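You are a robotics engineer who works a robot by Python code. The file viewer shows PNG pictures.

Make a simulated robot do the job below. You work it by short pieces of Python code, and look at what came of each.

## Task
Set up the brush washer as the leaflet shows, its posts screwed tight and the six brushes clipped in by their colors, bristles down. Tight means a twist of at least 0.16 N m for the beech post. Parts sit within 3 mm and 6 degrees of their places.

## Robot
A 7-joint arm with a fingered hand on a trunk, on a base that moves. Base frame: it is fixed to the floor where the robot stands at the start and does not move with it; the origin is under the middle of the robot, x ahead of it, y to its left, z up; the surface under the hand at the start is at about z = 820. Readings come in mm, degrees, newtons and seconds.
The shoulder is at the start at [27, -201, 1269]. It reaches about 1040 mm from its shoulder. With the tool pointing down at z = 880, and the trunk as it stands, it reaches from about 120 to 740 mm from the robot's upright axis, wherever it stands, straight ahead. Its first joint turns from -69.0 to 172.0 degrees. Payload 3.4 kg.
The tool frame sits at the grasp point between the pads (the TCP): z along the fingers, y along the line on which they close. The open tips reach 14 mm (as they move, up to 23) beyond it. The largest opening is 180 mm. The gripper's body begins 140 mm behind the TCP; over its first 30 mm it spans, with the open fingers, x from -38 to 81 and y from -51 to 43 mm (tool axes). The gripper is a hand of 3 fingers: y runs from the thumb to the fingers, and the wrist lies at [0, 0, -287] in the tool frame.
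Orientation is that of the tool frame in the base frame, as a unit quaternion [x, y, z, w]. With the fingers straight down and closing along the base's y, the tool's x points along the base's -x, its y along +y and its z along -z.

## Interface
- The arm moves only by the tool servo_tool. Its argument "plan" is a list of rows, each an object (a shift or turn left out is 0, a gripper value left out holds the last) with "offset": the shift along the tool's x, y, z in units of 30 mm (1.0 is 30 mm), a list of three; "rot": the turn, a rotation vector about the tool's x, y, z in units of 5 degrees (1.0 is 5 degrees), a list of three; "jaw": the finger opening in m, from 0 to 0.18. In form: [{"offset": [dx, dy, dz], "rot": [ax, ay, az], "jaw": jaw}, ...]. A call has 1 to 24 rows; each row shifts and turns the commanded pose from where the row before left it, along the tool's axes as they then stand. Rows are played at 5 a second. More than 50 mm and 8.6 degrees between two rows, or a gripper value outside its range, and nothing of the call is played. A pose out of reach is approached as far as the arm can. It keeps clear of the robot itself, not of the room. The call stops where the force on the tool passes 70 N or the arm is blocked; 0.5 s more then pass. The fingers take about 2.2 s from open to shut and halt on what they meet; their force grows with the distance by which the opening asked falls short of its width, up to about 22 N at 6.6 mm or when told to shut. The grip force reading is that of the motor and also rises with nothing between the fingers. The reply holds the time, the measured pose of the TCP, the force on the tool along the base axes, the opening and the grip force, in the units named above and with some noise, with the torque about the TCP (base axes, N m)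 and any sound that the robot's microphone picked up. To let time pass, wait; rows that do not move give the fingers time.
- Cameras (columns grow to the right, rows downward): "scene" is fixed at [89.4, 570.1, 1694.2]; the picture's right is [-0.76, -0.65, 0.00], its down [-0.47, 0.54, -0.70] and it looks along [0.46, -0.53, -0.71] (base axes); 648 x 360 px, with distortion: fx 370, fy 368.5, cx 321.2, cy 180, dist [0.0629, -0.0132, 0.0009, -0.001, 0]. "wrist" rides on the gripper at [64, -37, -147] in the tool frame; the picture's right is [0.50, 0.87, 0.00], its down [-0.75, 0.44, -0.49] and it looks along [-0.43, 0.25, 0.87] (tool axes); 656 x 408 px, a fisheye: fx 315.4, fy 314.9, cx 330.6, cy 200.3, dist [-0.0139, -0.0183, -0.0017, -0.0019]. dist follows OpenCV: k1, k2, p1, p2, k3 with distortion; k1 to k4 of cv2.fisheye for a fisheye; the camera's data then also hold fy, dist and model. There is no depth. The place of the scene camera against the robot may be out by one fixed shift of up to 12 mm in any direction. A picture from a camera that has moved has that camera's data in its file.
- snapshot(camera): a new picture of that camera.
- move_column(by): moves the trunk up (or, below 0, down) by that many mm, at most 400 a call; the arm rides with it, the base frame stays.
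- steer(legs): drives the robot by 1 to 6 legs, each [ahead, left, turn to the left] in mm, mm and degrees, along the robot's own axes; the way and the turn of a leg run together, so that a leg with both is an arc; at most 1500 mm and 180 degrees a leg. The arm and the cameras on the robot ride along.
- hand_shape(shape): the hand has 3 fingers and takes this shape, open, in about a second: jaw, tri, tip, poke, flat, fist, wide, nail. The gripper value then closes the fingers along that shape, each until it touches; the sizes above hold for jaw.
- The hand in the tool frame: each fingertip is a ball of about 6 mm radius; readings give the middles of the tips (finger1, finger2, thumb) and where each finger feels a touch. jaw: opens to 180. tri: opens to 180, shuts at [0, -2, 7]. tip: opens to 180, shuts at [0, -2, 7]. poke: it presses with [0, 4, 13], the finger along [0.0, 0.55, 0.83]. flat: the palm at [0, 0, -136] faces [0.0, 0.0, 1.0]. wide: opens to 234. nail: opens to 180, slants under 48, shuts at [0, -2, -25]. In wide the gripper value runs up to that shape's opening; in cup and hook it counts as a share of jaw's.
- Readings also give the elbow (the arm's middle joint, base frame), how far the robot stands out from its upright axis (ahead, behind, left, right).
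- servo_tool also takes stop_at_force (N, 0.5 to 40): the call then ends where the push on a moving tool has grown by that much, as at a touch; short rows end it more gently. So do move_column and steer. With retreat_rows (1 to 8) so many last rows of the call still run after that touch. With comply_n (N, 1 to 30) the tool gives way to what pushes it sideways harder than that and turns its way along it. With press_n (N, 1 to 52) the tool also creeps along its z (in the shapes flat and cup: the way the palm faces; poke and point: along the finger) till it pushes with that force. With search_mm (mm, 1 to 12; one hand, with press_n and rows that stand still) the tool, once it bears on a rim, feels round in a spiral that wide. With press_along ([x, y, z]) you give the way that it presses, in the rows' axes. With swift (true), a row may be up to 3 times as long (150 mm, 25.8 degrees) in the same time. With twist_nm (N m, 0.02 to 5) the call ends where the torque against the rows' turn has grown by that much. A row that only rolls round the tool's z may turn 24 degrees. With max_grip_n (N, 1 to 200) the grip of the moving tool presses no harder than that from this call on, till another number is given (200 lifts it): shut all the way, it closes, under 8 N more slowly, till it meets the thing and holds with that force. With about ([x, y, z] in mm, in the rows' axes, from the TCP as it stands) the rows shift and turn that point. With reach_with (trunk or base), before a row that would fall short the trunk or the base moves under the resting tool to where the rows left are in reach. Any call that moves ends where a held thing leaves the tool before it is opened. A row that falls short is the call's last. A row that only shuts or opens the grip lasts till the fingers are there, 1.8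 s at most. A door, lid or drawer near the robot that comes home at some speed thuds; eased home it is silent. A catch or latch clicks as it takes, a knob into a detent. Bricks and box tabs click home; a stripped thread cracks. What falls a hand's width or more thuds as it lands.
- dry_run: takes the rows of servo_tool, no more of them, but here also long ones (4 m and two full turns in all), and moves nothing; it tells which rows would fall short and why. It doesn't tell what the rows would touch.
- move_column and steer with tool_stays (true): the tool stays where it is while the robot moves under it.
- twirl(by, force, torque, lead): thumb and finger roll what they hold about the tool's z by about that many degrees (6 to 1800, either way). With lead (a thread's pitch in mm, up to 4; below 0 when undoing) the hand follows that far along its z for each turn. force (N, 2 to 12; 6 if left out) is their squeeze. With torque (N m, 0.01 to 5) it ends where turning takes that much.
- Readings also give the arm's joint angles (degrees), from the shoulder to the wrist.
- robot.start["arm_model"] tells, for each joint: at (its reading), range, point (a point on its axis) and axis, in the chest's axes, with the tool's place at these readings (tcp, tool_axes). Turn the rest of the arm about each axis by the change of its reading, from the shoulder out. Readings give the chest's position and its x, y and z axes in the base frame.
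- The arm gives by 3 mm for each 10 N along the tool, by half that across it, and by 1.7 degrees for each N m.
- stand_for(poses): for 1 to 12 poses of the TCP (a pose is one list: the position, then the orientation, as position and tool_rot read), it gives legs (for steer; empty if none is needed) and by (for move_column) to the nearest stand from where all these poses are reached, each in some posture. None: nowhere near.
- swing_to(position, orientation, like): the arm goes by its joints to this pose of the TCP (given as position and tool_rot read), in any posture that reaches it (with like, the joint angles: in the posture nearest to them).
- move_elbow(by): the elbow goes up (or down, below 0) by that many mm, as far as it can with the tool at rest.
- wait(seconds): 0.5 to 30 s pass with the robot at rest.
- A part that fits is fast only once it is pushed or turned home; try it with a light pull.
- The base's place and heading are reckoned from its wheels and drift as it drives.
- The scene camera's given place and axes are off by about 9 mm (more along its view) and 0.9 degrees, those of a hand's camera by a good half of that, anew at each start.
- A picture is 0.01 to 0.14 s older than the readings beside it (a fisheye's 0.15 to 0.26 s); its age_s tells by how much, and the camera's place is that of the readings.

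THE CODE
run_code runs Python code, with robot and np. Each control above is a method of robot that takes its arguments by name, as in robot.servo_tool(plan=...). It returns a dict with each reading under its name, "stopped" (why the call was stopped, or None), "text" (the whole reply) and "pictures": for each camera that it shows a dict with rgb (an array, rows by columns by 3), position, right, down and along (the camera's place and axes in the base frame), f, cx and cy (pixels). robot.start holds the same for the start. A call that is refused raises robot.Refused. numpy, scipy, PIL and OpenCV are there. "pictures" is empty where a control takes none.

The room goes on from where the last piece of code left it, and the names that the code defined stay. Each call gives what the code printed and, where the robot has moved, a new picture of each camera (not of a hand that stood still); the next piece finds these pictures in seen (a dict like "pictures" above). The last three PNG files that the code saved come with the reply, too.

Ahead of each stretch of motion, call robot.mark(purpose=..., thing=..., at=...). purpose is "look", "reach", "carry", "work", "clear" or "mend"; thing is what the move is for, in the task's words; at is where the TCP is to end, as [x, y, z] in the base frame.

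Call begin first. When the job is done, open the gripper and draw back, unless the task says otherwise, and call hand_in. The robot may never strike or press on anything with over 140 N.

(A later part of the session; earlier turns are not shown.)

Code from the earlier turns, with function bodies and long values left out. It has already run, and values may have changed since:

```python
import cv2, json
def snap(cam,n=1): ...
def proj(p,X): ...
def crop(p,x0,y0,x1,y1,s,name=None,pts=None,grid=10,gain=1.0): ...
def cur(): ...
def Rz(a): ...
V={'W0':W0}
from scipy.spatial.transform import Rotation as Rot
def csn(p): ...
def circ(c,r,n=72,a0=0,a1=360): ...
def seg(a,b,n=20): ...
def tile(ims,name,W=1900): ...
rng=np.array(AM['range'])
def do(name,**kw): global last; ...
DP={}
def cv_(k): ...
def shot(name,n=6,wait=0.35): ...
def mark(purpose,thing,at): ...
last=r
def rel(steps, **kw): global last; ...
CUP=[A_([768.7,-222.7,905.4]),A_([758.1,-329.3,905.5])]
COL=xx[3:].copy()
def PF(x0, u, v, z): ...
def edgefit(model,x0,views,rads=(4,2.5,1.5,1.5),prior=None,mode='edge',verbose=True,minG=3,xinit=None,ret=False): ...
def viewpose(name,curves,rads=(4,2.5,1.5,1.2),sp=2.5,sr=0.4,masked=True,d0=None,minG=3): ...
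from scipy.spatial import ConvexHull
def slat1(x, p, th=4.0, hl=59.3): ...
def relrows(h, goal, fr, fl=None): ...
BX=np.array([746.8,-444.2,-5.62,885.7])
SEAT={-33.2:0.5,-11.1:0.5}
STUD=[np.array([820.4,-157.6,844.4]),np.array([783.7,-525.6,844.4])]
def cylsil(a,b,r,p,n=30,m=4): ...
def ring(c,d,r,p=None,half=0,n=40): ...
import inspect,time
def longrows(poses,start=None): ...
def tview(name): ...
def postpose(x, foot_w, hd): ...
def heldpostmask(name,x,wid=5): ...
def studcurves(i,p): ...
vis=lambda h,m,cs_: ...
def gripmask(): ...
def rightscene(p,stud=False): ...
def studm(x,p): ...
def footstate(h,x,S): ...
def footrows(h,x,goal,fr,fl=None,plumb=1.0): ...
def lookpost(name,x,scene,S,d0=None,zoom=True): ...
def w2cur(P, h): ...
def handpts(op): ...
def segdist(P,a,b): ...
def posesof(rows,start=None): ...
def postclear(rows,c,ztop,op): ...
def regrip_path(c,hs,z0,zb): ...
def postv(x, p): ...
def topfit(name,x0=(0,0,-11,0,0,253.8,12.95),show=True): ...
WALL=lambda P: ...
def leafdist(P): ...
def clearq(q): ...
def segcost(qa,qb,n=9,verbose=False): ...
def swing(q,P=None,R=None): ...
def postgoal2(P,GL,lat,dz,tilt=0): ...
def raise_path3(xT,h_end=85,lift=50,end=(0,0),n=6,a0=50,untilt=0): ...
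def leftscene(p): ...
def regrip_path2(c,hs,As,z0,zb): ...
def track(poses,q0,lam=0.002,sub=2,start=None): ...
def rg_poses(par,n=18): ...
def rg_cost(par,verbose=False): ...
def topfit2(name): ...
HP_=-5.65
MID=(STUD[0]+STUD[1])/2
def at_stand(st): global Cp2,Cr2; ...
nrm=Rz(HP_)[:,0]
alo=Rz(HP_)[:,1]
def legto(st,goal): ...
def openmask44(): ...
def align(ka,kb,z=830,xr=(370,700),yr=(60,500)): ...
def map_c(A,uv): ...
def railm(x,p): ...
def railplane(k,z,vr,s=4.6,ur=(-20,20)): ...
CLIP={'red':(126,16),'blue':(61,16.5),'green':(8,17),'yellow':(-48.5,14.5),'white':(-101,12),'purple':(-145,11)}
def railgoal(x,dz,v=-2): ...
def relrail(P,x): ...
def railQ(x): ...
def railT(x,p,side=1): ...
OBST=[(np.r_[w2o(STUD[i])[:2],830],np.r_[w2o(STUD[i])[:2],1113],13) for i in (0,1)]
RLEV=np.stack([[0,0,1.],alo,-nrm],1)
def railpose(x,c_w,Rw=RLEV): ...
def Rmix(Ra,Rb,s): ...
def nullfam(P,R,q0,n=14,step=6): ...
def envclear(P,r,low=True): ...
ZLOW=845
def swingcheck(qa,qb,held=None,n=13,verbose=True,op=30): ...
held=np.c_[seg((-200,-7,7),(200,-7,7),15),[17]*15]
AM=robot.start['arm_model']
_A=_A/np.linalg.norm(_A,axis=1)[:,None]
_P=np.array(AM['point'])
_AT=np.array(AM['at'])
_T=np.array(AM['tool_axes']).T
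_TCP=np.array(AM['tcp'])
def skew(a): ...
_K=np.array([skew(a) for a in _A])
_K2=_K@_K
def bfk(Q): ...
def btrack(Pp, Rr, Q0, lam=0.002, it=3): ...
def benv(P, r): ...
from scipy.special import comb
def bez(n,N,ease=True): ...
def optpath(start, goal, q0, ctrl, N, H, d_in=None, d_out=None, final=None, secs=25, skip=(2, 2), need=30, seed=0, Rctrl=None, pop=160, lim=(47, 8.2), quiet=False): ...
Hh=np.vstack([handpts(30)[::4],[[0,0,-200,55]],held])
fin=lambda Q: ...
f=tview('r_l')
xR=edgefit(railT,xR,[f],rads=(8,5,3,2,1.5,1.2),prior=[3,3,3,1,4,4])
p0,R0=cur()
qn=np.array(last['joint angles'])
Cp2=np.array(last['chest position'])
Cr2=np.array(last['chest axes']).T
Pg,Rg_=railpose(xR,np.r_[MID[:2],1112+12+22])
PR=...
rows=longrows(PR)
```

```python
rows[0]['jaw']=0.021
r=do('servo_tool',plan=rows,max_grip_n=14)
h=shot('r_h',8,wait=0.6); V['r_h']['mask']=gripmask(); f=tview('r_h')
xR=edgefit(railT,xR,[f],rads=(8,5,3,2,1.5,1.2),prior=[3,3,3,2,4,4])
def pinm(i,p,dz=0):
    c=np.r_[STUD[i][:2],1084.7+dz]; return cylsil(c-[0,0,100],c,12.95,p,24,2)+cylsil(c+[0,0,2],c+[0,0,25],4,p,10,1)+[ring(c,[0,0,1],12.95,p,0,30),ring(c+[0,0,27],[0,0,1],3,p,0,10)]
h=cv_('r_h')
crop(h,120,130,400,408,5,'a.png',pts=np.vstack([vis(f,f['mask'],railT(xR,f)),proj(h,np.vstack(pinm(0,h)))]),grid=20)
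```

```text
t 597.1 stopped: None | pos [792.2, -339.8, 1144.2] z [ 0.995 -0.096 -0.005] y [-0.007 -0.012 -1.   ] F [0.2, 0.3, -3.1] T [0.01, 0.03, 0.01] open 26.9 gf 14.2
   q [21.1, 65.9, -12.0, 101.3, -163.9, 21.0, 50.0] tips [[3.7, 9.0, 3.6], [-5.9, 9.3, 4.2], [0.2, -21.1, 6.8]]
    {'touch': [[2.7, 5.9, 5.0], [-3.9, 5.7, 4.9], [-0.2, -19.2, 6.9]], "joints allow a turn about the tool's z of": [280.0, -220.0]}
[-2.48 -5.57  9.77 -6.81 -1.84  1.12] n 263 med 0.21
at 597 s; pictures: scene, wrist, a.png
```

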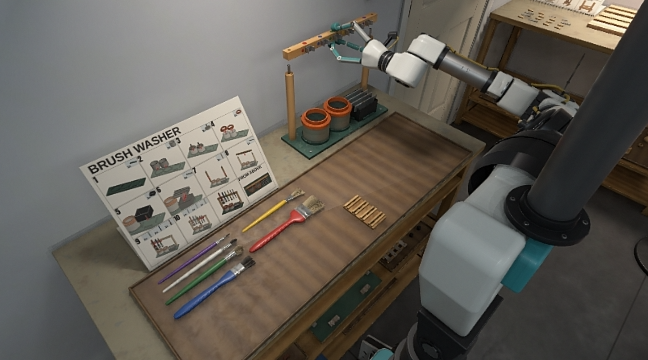

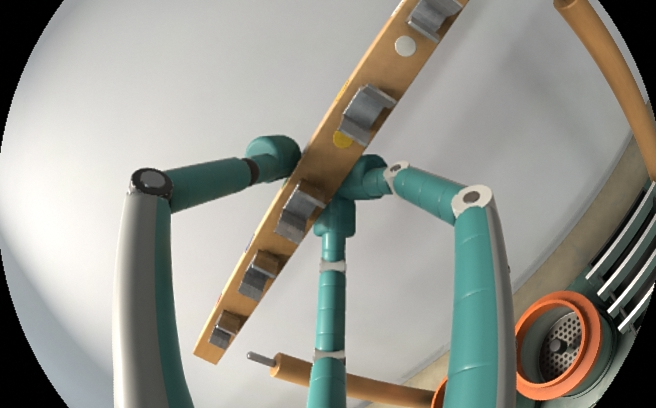

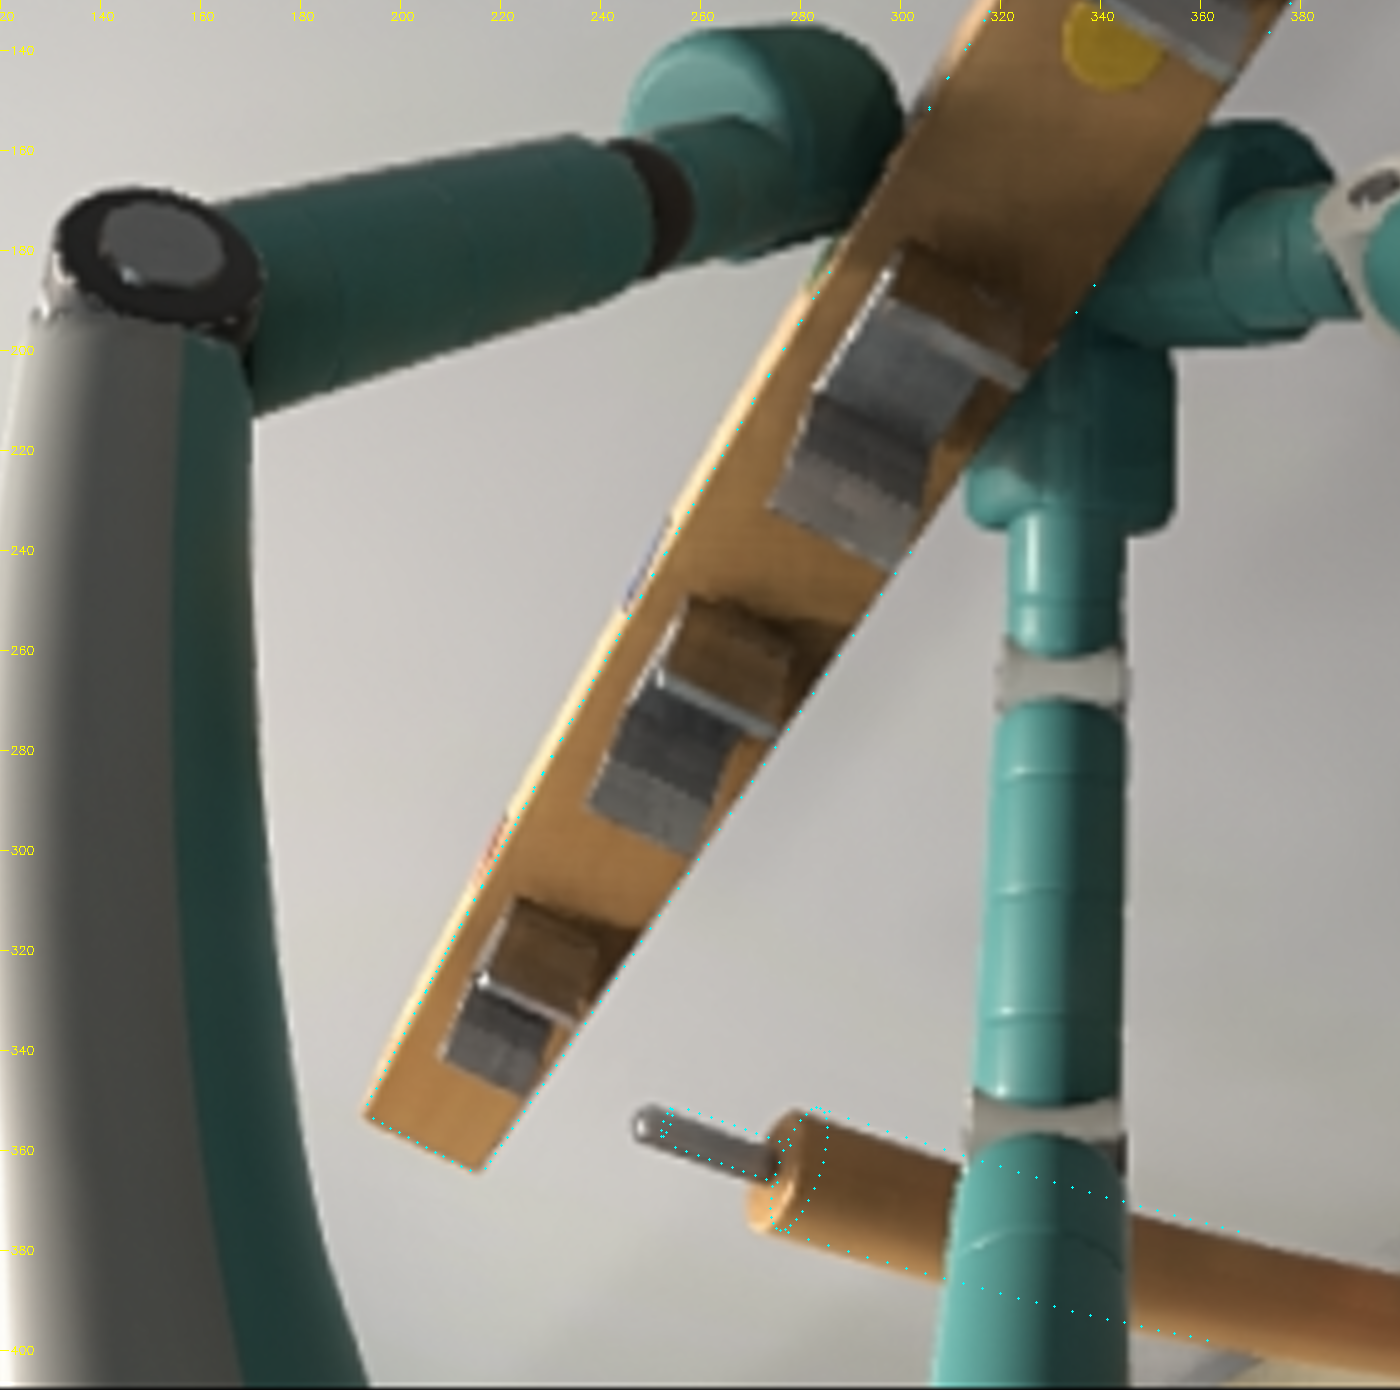

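```python
f=tview('r_g'); xg=np.array([-1.42,-6.87,6.18,0,0.06,0.36])
def clipcurves(nm,g,sides=(1,-1)):
    v,w=CLIP[nm]; h1,h2,fl,hw=g; out=[]
    for s in (1,-1):
        out.append(seg((-hw+1,v+s*(w/2+fl),12+h2),(hw-1,v+s*(w/2+fl),12+h2),8))
        for u in sides: out+=[seg((u*hw,v+s*w/2,15),(u*hw,v+s*w/2,12+h1),5),seg((u*hw,v+s*w/2,12+h1),(u*hw,v+s*(w/2+fl),12+h2),6)]
    return out
def TT(x,cs_): Q=railQ(x); return [np.array(x[:3])+c@Q.T for c in cs_]
g0=[11,19,3.5,7]
ims=[]
for k,x in (('r_g',xg),('r_h',np.array([-2.5,-6,8,-2,-1.8,1.1]))):
    f=tview(k); P=np.vstack(TT(x,sum([clipcurves(n,g0) for n in ('red','blue','green','yellow','white')],[])))
    ims+=[crop(f,200,170,340,370,5,pts=proj(f,P),grid=20,gain=1.4),crop(f,320,0,470,160,5,pts=proj(f,P),grid=20,gain=1.4)]
tile(ims[:2],'a.png'); tile(ims[2:],'b.png')
```

```text
at 597 s; pictures: a.png, b.png
```

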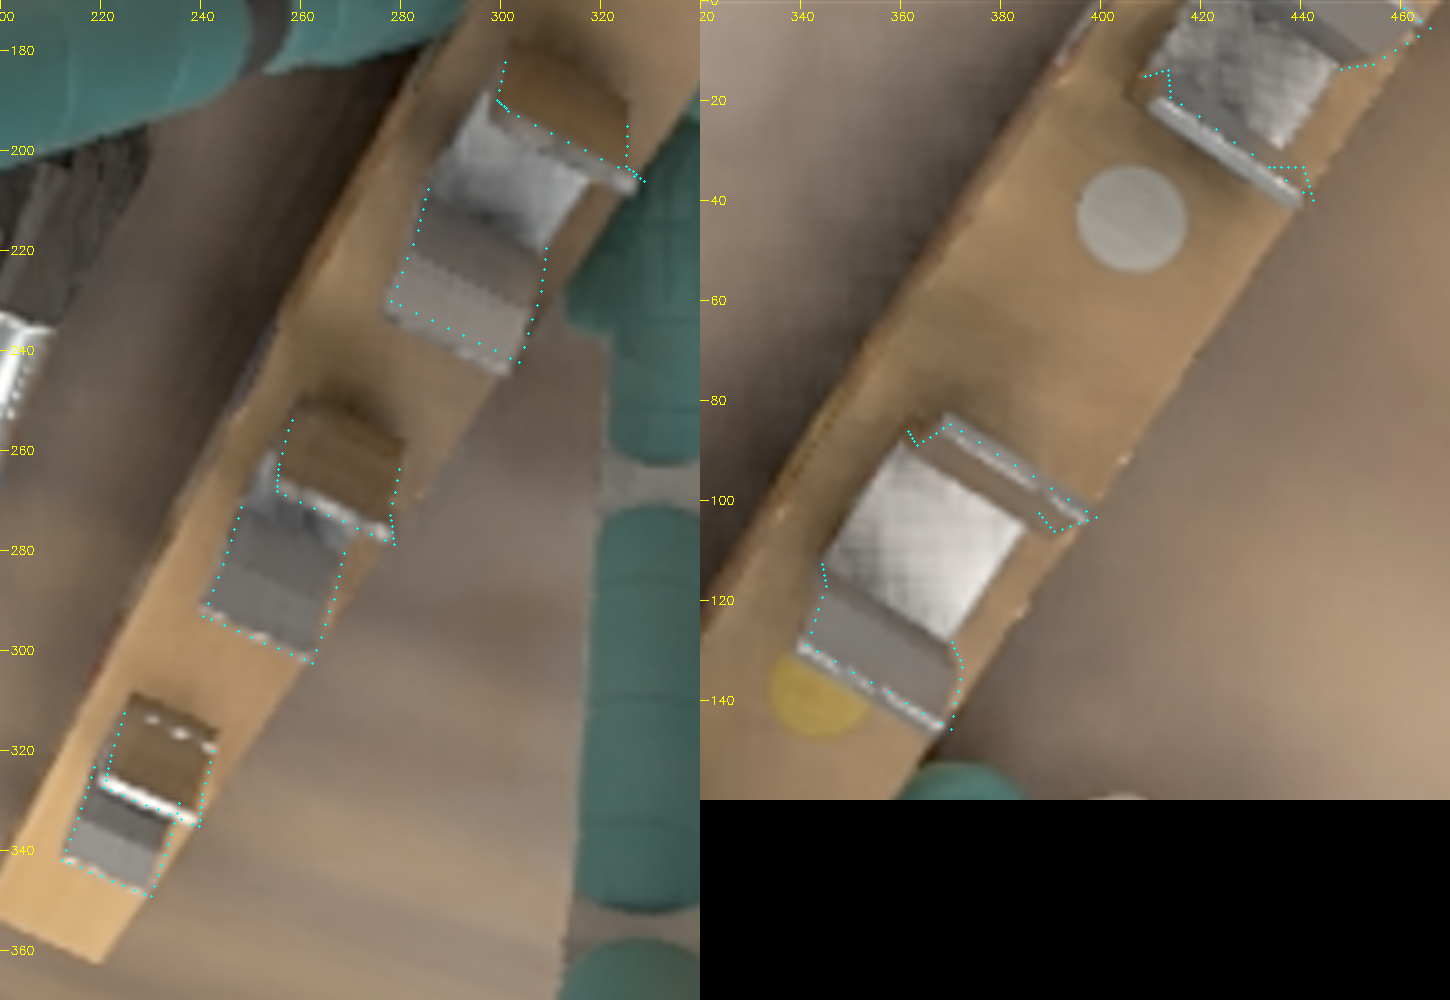

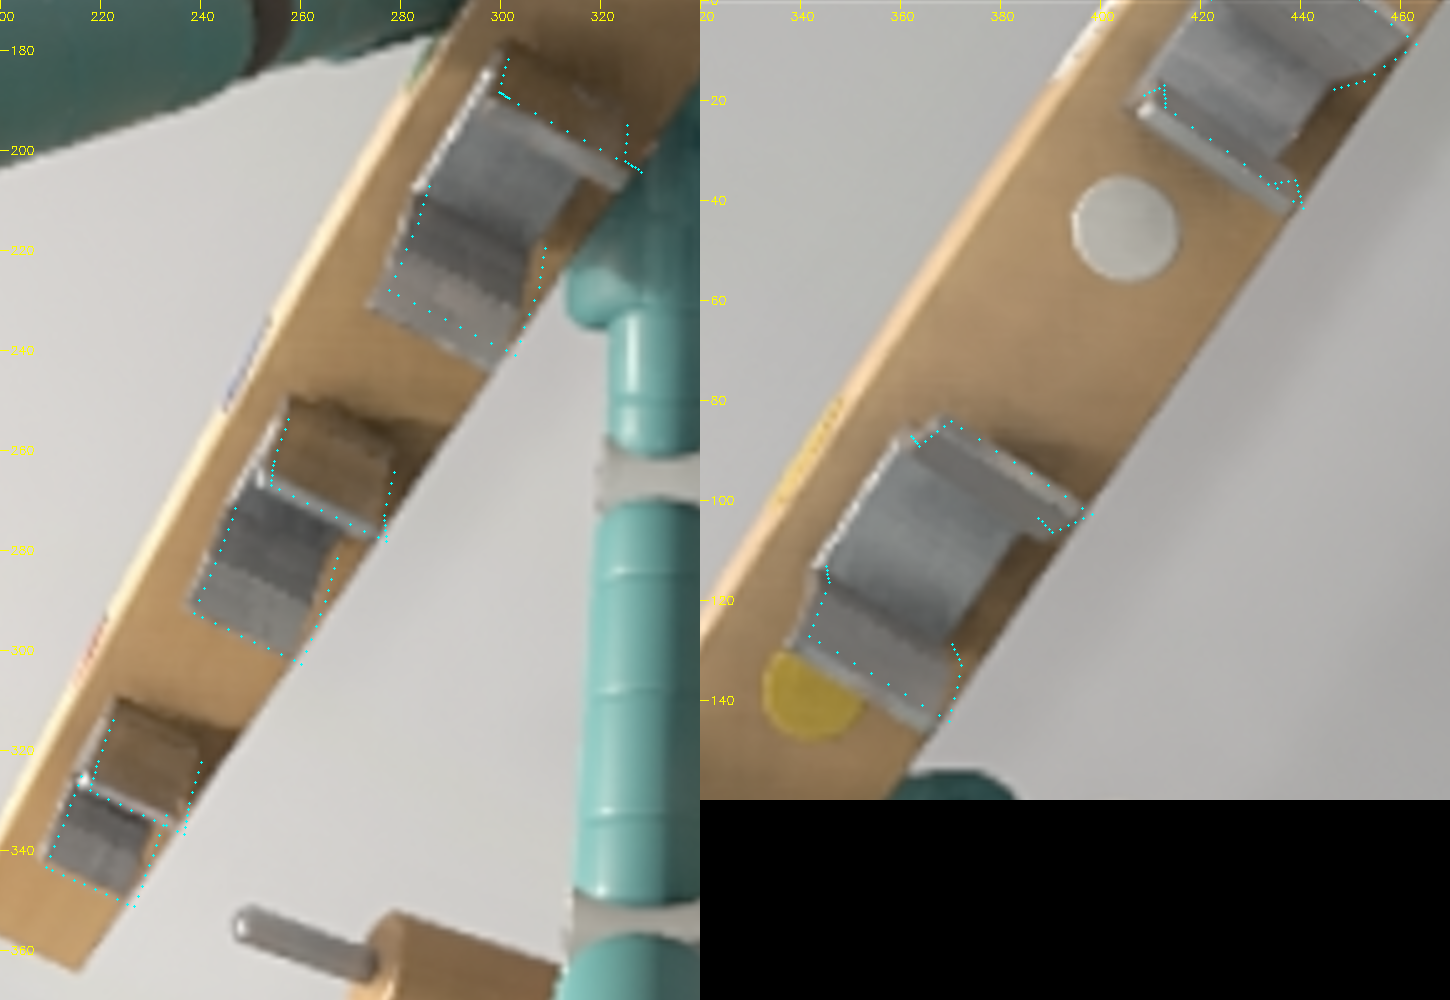

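```python
def railT2(x,g):
    cs_=[seg((s*g[0],-120,12),(s*g[0],196,12),90) for s in (1,-1)]+[seg((-10,199.5,12),(10,199.5,12),14),circ((0,g[1],12.2),4.8,24),circ((0,g[2],12.2),4.8,12,-40,130)]
    for nm in ('red','blue','green'):
        v,w=CLIP[nm]; cs_+=[seg((-g[3],v+w/2,16),(-g[3],v+w/2,23),5),seg((-g[3],v+w/2+0.5,24),(-g[3],v+w/2+3.2,30),6)]
    return TT(x,cs_)
fg=tview('r_g'); fg['mask']=cv2.dilate(fg['mask'],np.ones((5,5)))
o=edgefit(lambda y,p:railT2(y[:6],y[6:]),[-1.4,-6.9,6.2,0,0.06,0.36,12,-83.5,-30.5,7],[fg],rads=(3,2,1.5,1.2),prior=[3,3,3,0.01,1,1,0.02,0.5,0.5,1]); GR=o[6:]
def railfit(name,x0,show=False):
    f=tview(name); f['mask']=gripmask(); x=edgefit(lambda y,p:railT2(y,GR),x0,[f],rads=(4,3,2,1.5,1.2),prior=[3,3,3,3,4,4])
    if show: crop(f,180,0,480,380,3.6,'a.png',pts=vis(f,f['mask'],railT2(x,GR)),grid=20)
    return x
xR=railfit('r_h',[-2.5,-7,8,0,-1.8,1.1],True)
def postsc(p):
    out=[]
    for i in (0,1):
        c=np.r_[STUD[i][:2],1084.7]; out+=cylsil(c-[0,0,215 if i else 170],c,12.95,p,40,3)
    c=np.r_[STUD[0][:2],1084.7]; out+=cylsil(c+[0,0,4],c+[0,0,24],4,p,10,1)+[ring(c,[0,0,1],12.95,p,-1,24)]
    out+=[circ((*CUP[1][:2],921.5),COL[1],60)]
    for u,v in SEAT.items():
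        c=PF(BX[:3],u,v,0); out+=[q[0] if isinstance(q,tuple) else q for q in slat1([c[0],c[1],BX[2],BX[3]+10.8],p)]
    return out
h=viewpose('r_h',postsc,rads=(7,5,3,2,1.5,1.2),sp=4,sr=0.5,minG=5,d0=np.array([0,0,-3,0,0,0.]))
crop(h,220,0,656,408,3.4,'b.png',pts=vis(h,h['mask'],postsc(h)),grid=20)
```

```text
[ -1.36  -7.32   5.66  -0.     0.19   0.32  12.   -83.42 -30.58   6.92] n 225 med 0.2
[-2.75 -8.01  6.67  2.29 -0.89  1.1 ] n 211 med 0.18
r_h pose corr [ 0.24 -2.52 -3.6  -0.06  0.08  0.02]
at 597 s; pictures: a.png, b.png
```

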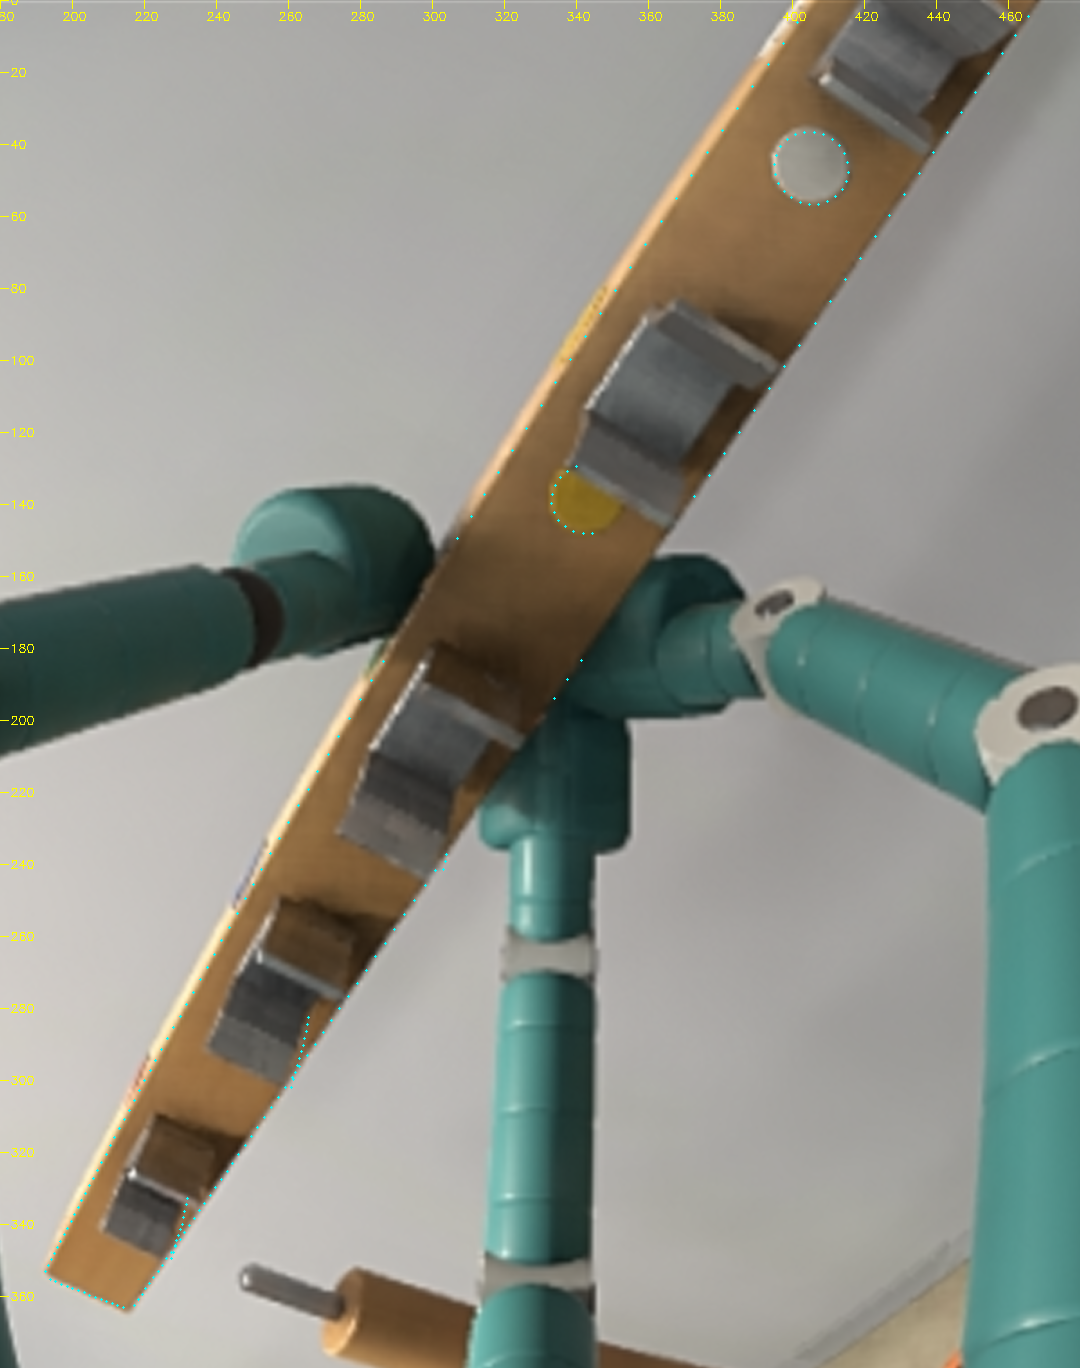

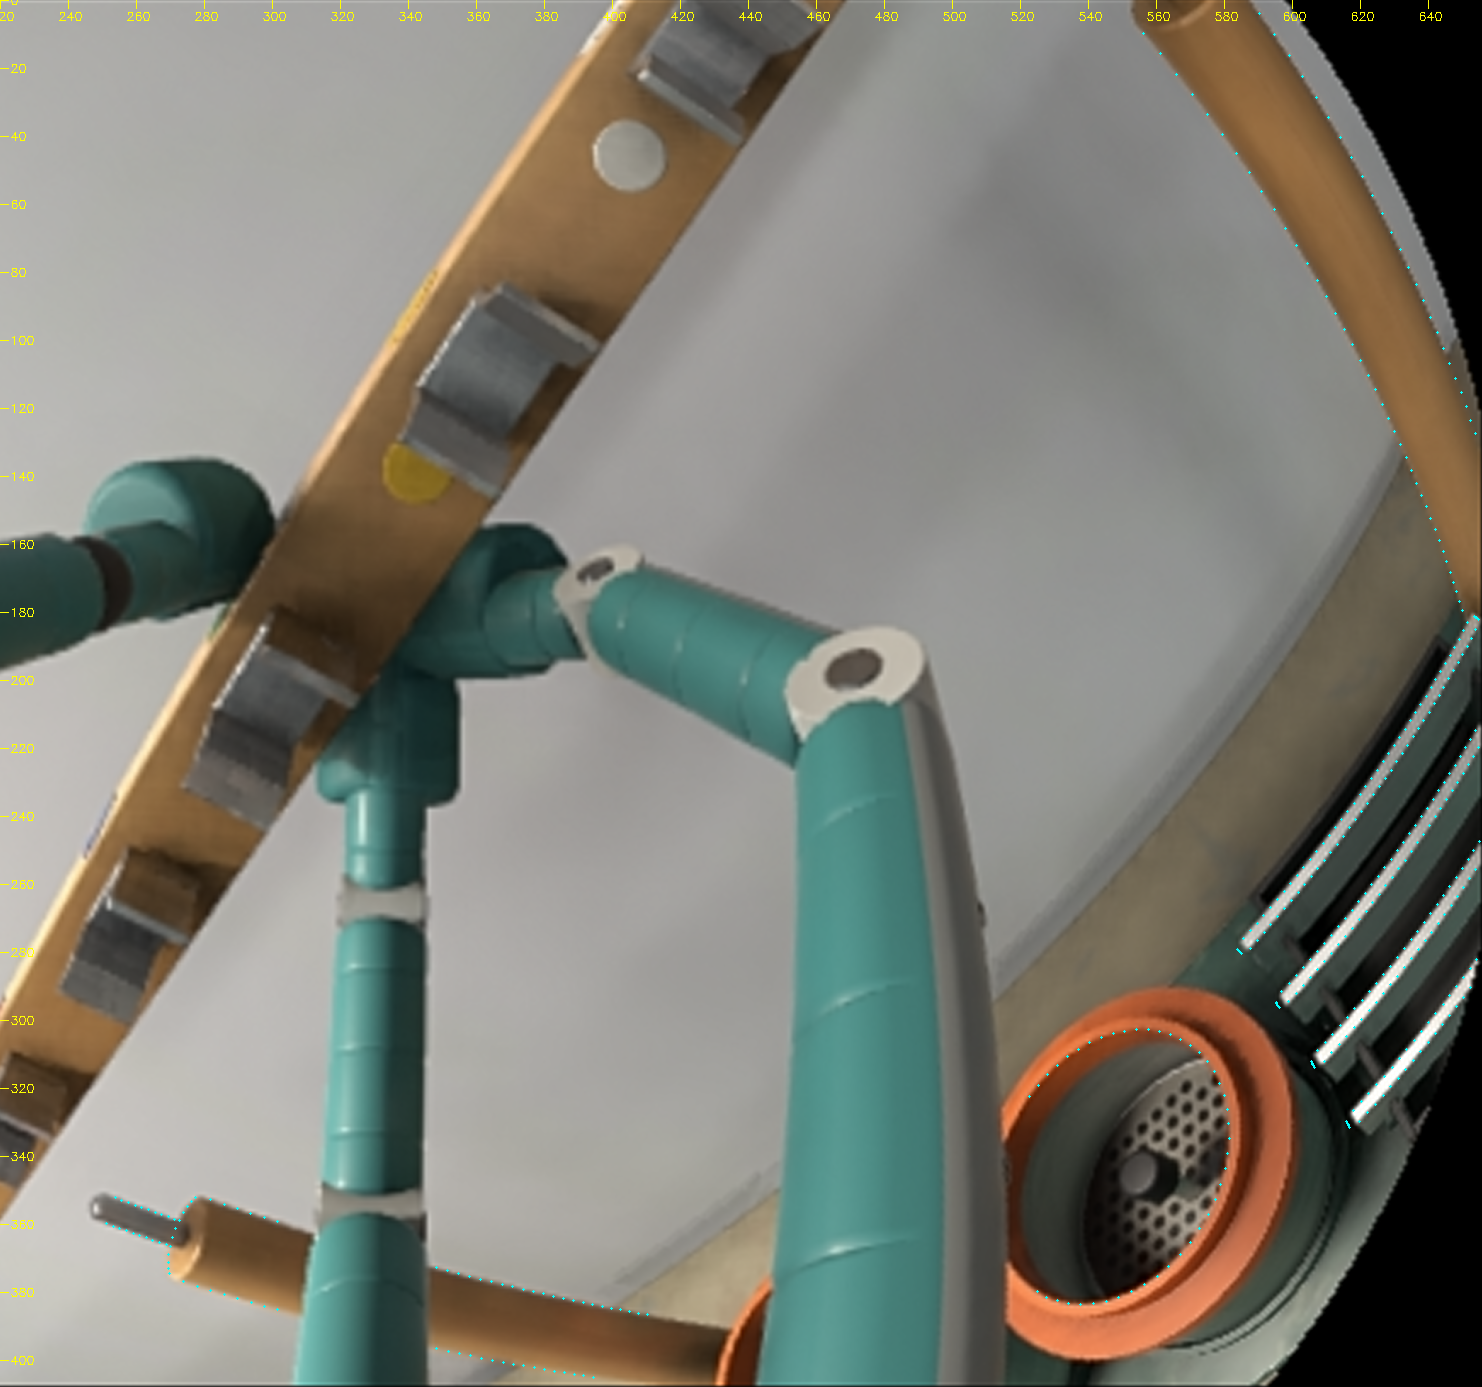

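```python
def railfit(name,x0,show=False,roll=0.5):
    f=tview(name); f['mask']=cv2.dilate(gripmask(),np.ones((5,5))); x0=np.array(x0,float); x0[3]=roll
    x=edgefit(lambda y,p:railT2(y,GR),x0,[f],rads=(4,3,2,1.5,1.2),prior=[3,3,3,0.5,4,4])
    if show: crop(f,180,0,480,380,3.6,'a.png',pts=vis(f,f['mask'],railT2(x,GR)),grid=20)
    return x
xR=railfit('r_h',xR)
def holestate(h,x):
    t,R=h['T']; Q=R@railQ(x); c=t+R@x[:3]; out=[]
    for i,v in ((0,185),(1,-185)):
        d=c+Q@np.array([-12,v,0])-np.r_[STUD[i][:2],1111.7]; out.append(d); print(['left ','right'][i],'hole - pin tip: ahead %.1f left %.1f up %.1f'%(d@nrm,d@alo,d[2]))
    print('roll %.1f'%np.degrees(Q[2,2])); return c,Q
c,Q=holestate(h,xR)
sc=csn(snap('scene',10))
def railbox(c,Q):
    E=[]
    for u in (12,-12):
        for w in (12,-12): E.append(seg((u,-199.5,w),(u,199.5,w),50))
    for v in (199.5,-199.5):
        E+=[seg((12,v,-12),(12,v,12),6),seg((-12,v,-12),(-12,v,12),6),seg((-12,v,12),(12,v,12),6),seg((-12,v,-12),(12,v,-12),6)]
    E+=[circ((0,0,0),4.2,10)[:,[2,0,1]]+[12,v,0] for v in (185,-185)]
    return [c+e@Q.T for e in E]
crop(sc,270,0,390,100,13,'a.png',pts=proj(sc,np.vstack(railbox(c,Q)+pinm(0,sc)+pinm(1,sc))),grid=10,gain=1.3)
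```

```text
[-2.58 -7.48  7.64  0.58 -1.2   1.15] n 215 med 0.18
left  hole - pin tip: ahead -3.9 left -1.6 up 24.9
right hole - pin tip: ahead 4.0 left -1.7 up 22.9
roll -0.3
at 597 s; pictures: a.png
```

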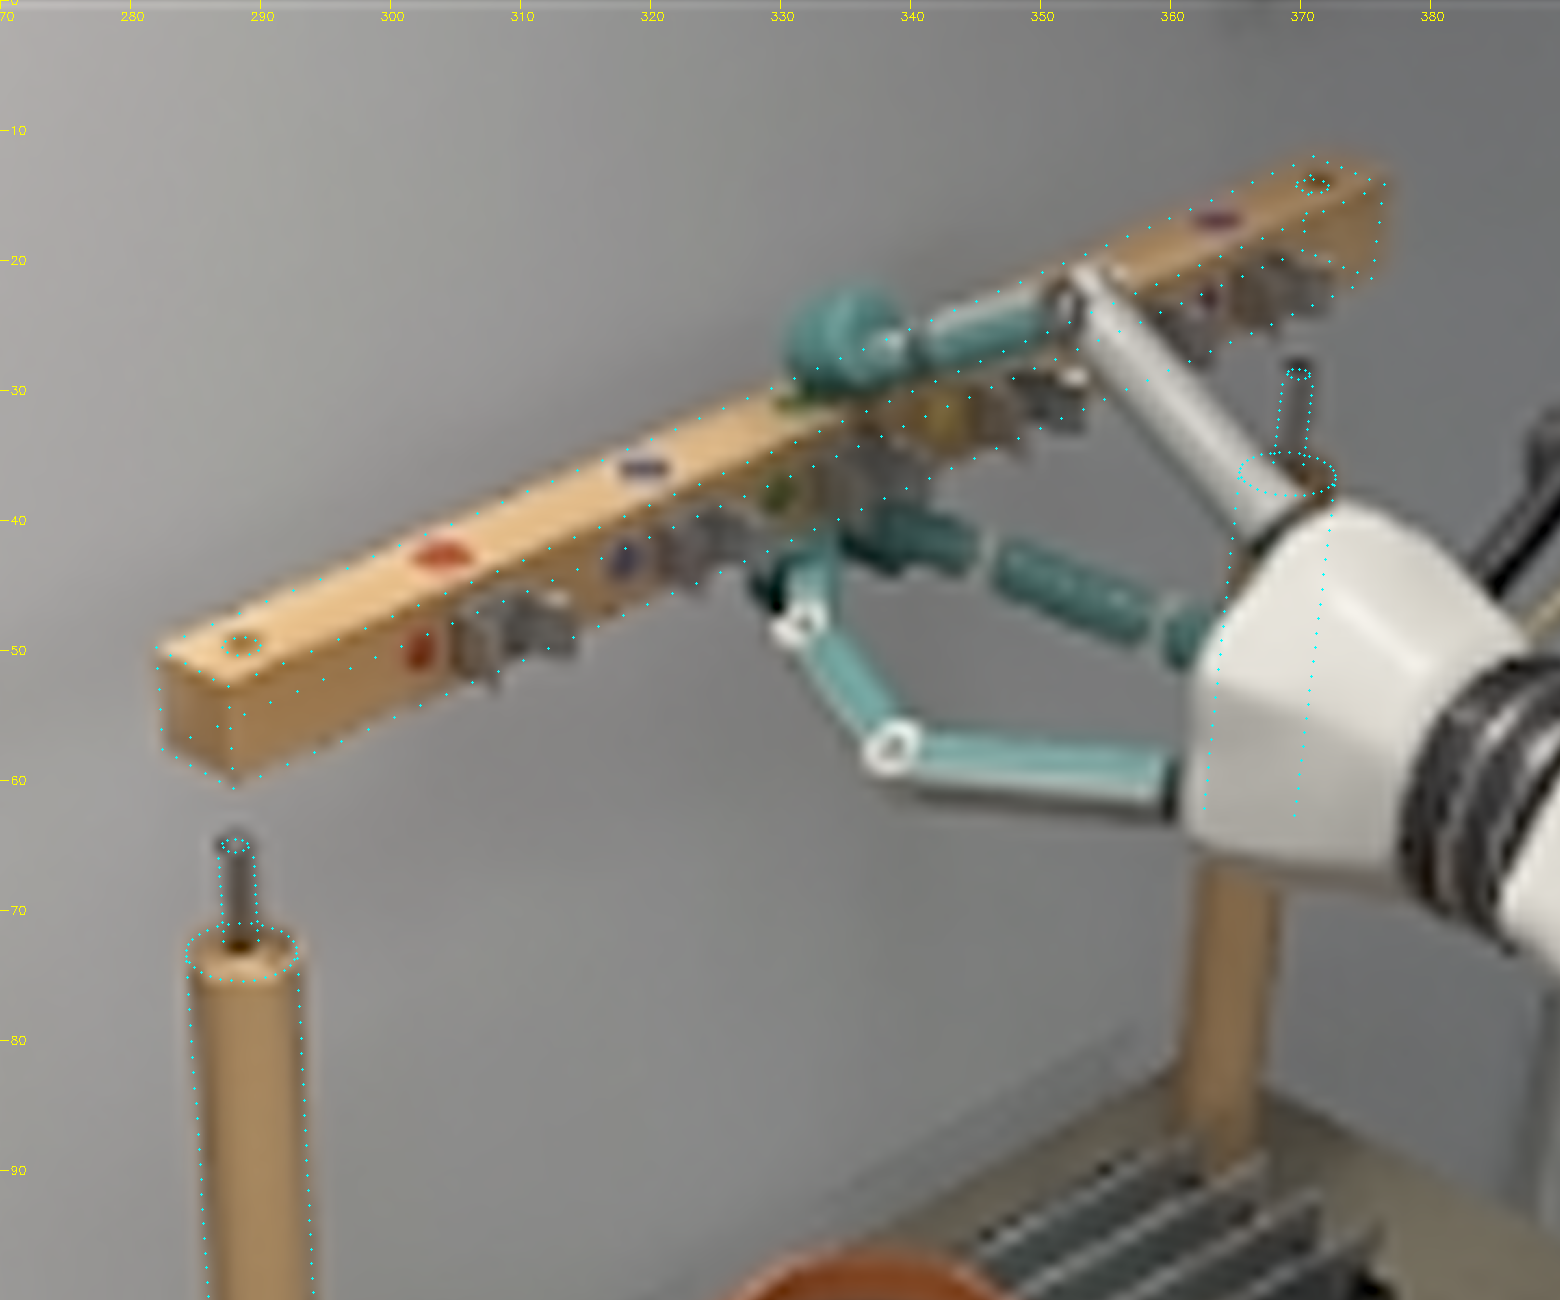

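```python
r=do('move_elbow',by=-90)
def lookrail(name,x,d0=None):
    shot(name,8,wait=0.45); V[name]['mask']=gripmask(); x=railfit(name,x)
    f=tview(name); m=gripmask(); P=np.vstack(TT(x,[seg((u,-199.5,w),(u,199.5,w),40) for u in (12,-12) for w in (12,-12)])); Q=railQ(x)
    for v0 in np.arange(-140,199,20):
        B=TT(x,[np.array([[u,v,w] for u in (12,-12) for w in (12,-12) for v in (v0,min(v0+20,199.5))])])[0]; uv=proj(f,B); poly=np.round(uv[ConvexHull(uv).vertices]).astype(np.int32); cv2.fillPoly(m,[poly],0); cv2.polylines(m,[poly],True,0,4)
    V[name]['mask']=m
    h=viewpose(name,postsc,rads=(6,4,3,2,1.5,1.2),sp=4,sr=0.5,minG=5,d0=d0); c,Q=holestate(h,x)
    sc=csn(snap('scene',10)); V[name]['sc']=sc
    a=crop(h,180,300,340,408,6,pts=np.vstack([vis(f,gripmask(),railT2(x,GR)),vis(h,h['mask'],postsc(h))]),grid=20)
    b=crop(h,440,0,656,408,2.6,pts=vis(h,h['mask'],postsc(h)),grid=20)
    c_=crop(sc,272,40,312,90,14,pts=proj(sc,np.vstack(railbox(c,Q)+pinm(0,sc))),grid=10,gain=1.3); d_=crop(sc,350,0,390,50,14,pts=proj(sc,np.vstack(railbox(c,Q)+pinm(1,sc))),grid=10,gain=1.3)
    tile([a,b],'a.png'); tile([c_,d_],'b.png'); return h,x
h,xR=lookrail('r_h1',xR,DP['r_h'])
```

```text
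t 598.7 stopped: None | pos [791.9, -340.7, 1144.6] z [ 0.995 -0.097  0.001] y [ 0.001 -0.009 -1.   ] F [-0.7, -0.6, -1.8] T [-0.02, -0.01, -0.01] open 27.0 gf 14.5
   q [15.0, 47.7, 6.4, 95.9, -134.9, 22.3, 1.8] tips [[3.7, 9.0, 3.6], [-5.9, 9.3, 4.2], [0.2, -21.1, 6.8]]
    {'touch': [[2.9, 5.9, 5.1], [-3.4, 5.8, 5.4], [0.2, -18.7, 7.0]]}
[-2.53 -7.49  7.76  0.54 -1.38  0.96] n 214 med 0.19
r_h1 pose corr [ 1.18 -2.11 -1.49 -0.21  0.52 -0.01]
left  hole - pin tip: ahead -4.6 left -2.3 up 24.9
right hole - pin tip: ahead 4.9 left -2.4 up 24.1
roll -0.1
at 599 s; pictures: scene, wrist, a.png, b.png
```

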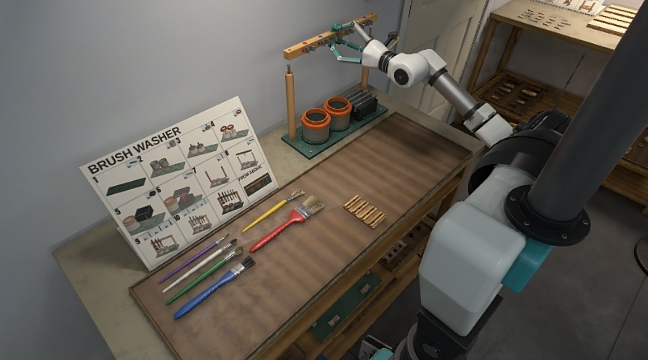

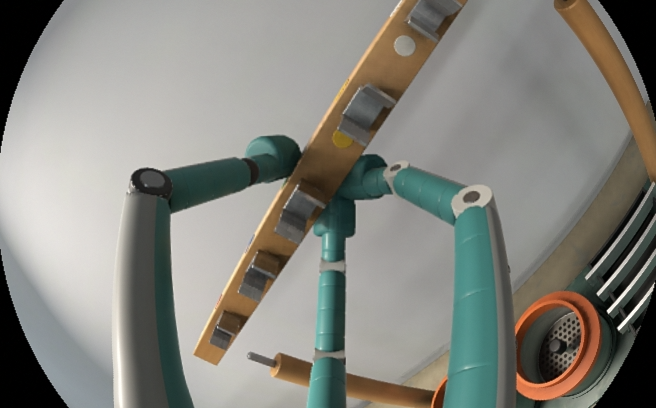

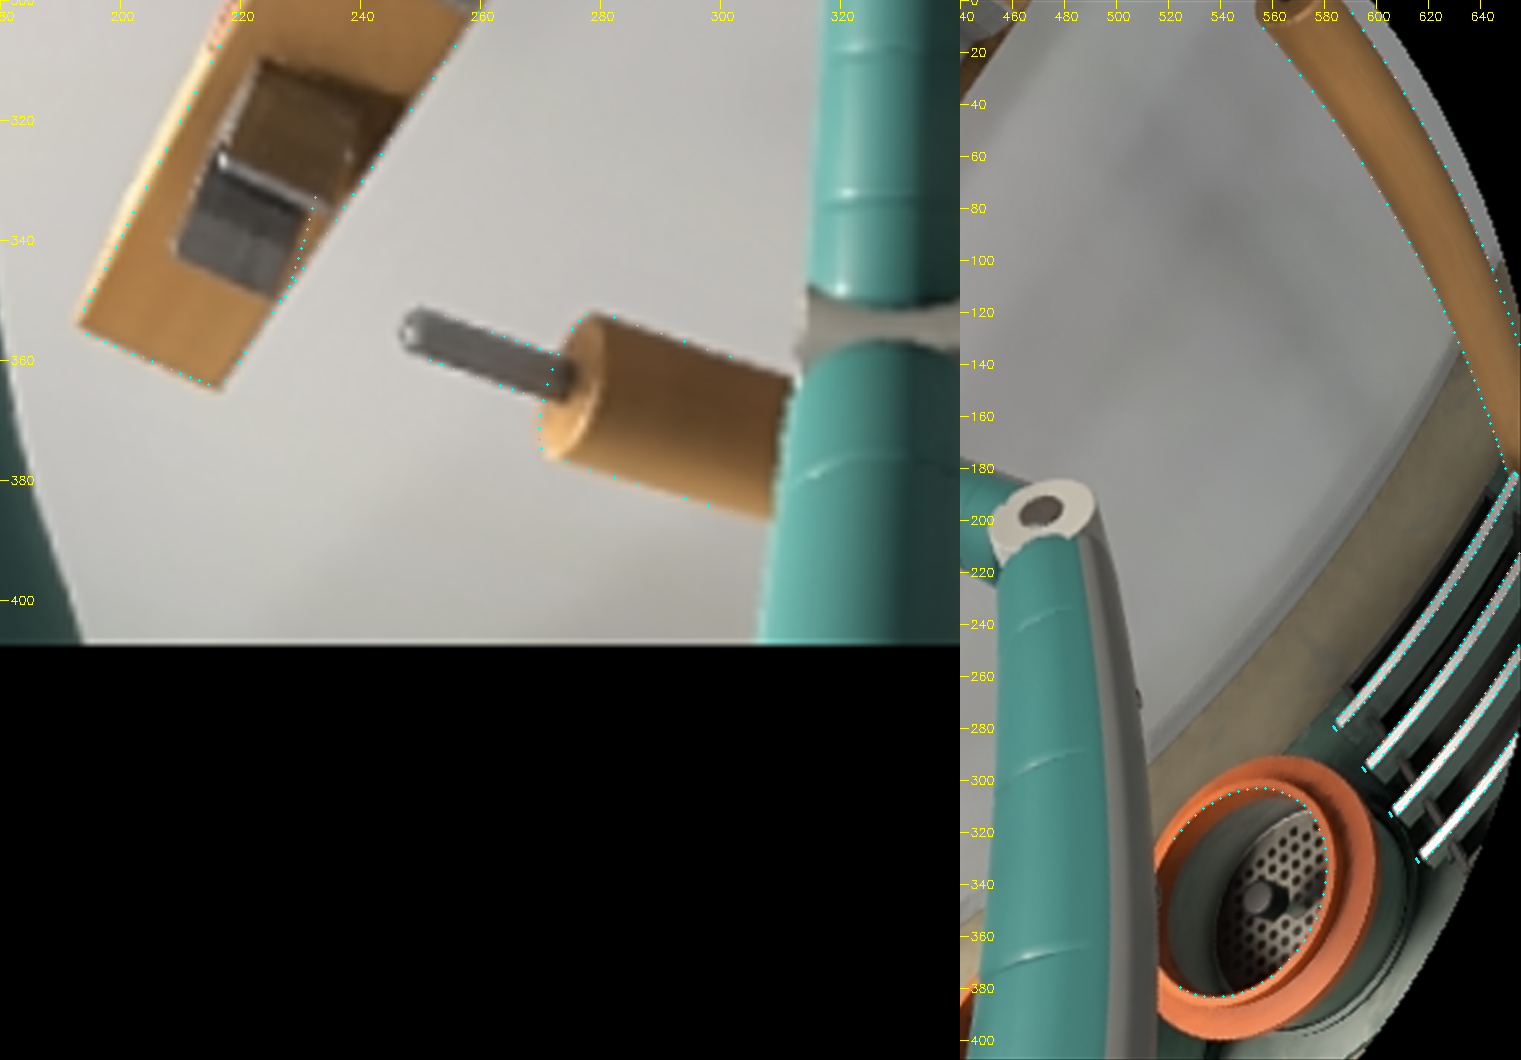

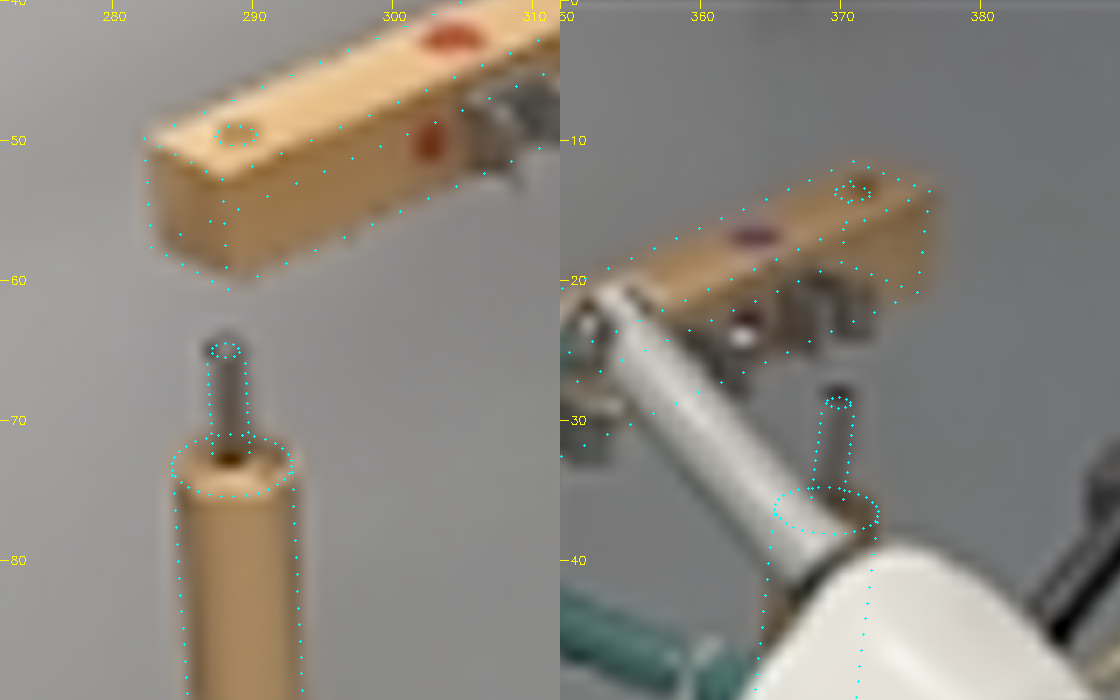

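```python
def railrows(h,x,up,fr,fl,tilt=0,off=(0,0,0)):
    Rw=Rot.from_rotvec(-nrm*np.radians(tilt)).as_matrix()@Rz(np.degrees(np.arctan2(-(STUD[0]-STUD[1])[0],(STUD[0]-STUD[1])[1]))-HP_+off[2])@RLEV
    Rg=Rw@railQ(x).T; c=np.r_[MID[:2],1111.7+12+up]+off[0]*nrm+off[1]*alo
    return relrows(h,(c-Rg@x[:3],Rg),fr,fl)
rows=railrows(h,xR,6,[.15,.35,.35,.15],[.4,.4,.2,0],tilt=0.3)
r=do('servo_tool',plan=rows)
h,xR=lookrail('r_h2',xR,DP['r_h1'])
```

```text
shift [  0.03   2.51 -18.49] turn [-0.16  1.46 -0.41]
t 599.8 stopped: None | pos [792.0, -337.2, 1124.3] z [ 0.993 -0.118 -0.005] y [-0.007 -0.016 -1.   ] F [0.3, 0.2, -2.5] T [-0.01, 0.04, 0.02] open 26.9 gf 14.1
   q [14.1, 44.3, 7.8, 96.5, -138.8, 23.1, 1.8] tips [[3.7, 9.0, 3.6], [-5.0, 8.6, 3.9], [0.2, -21.1, 6.8]]
    {'touch': [[2.7, 6.3, 4.9], [-3.9, 5.6, 5.6], [0.0, -18.5, 7.2]], "joints allow a turn about the tool's z of": [280.0, -210.0]}
[-2.51 -7.51  7.71  0.58 -1.44  0.93] n 212 med 0.19
r_h2 pose corr [ 1.01 -1.53 -0.48  0.01  0.03  0.02]
left  hole - pin tip: ahead -0.5 left 0.8 up 8.1
right hole - pin tip: ahead 0.9 left 0.6 up 8.0
roll -0.2
at 600 s; pictures: scene, wrist, a.png, b.png
```

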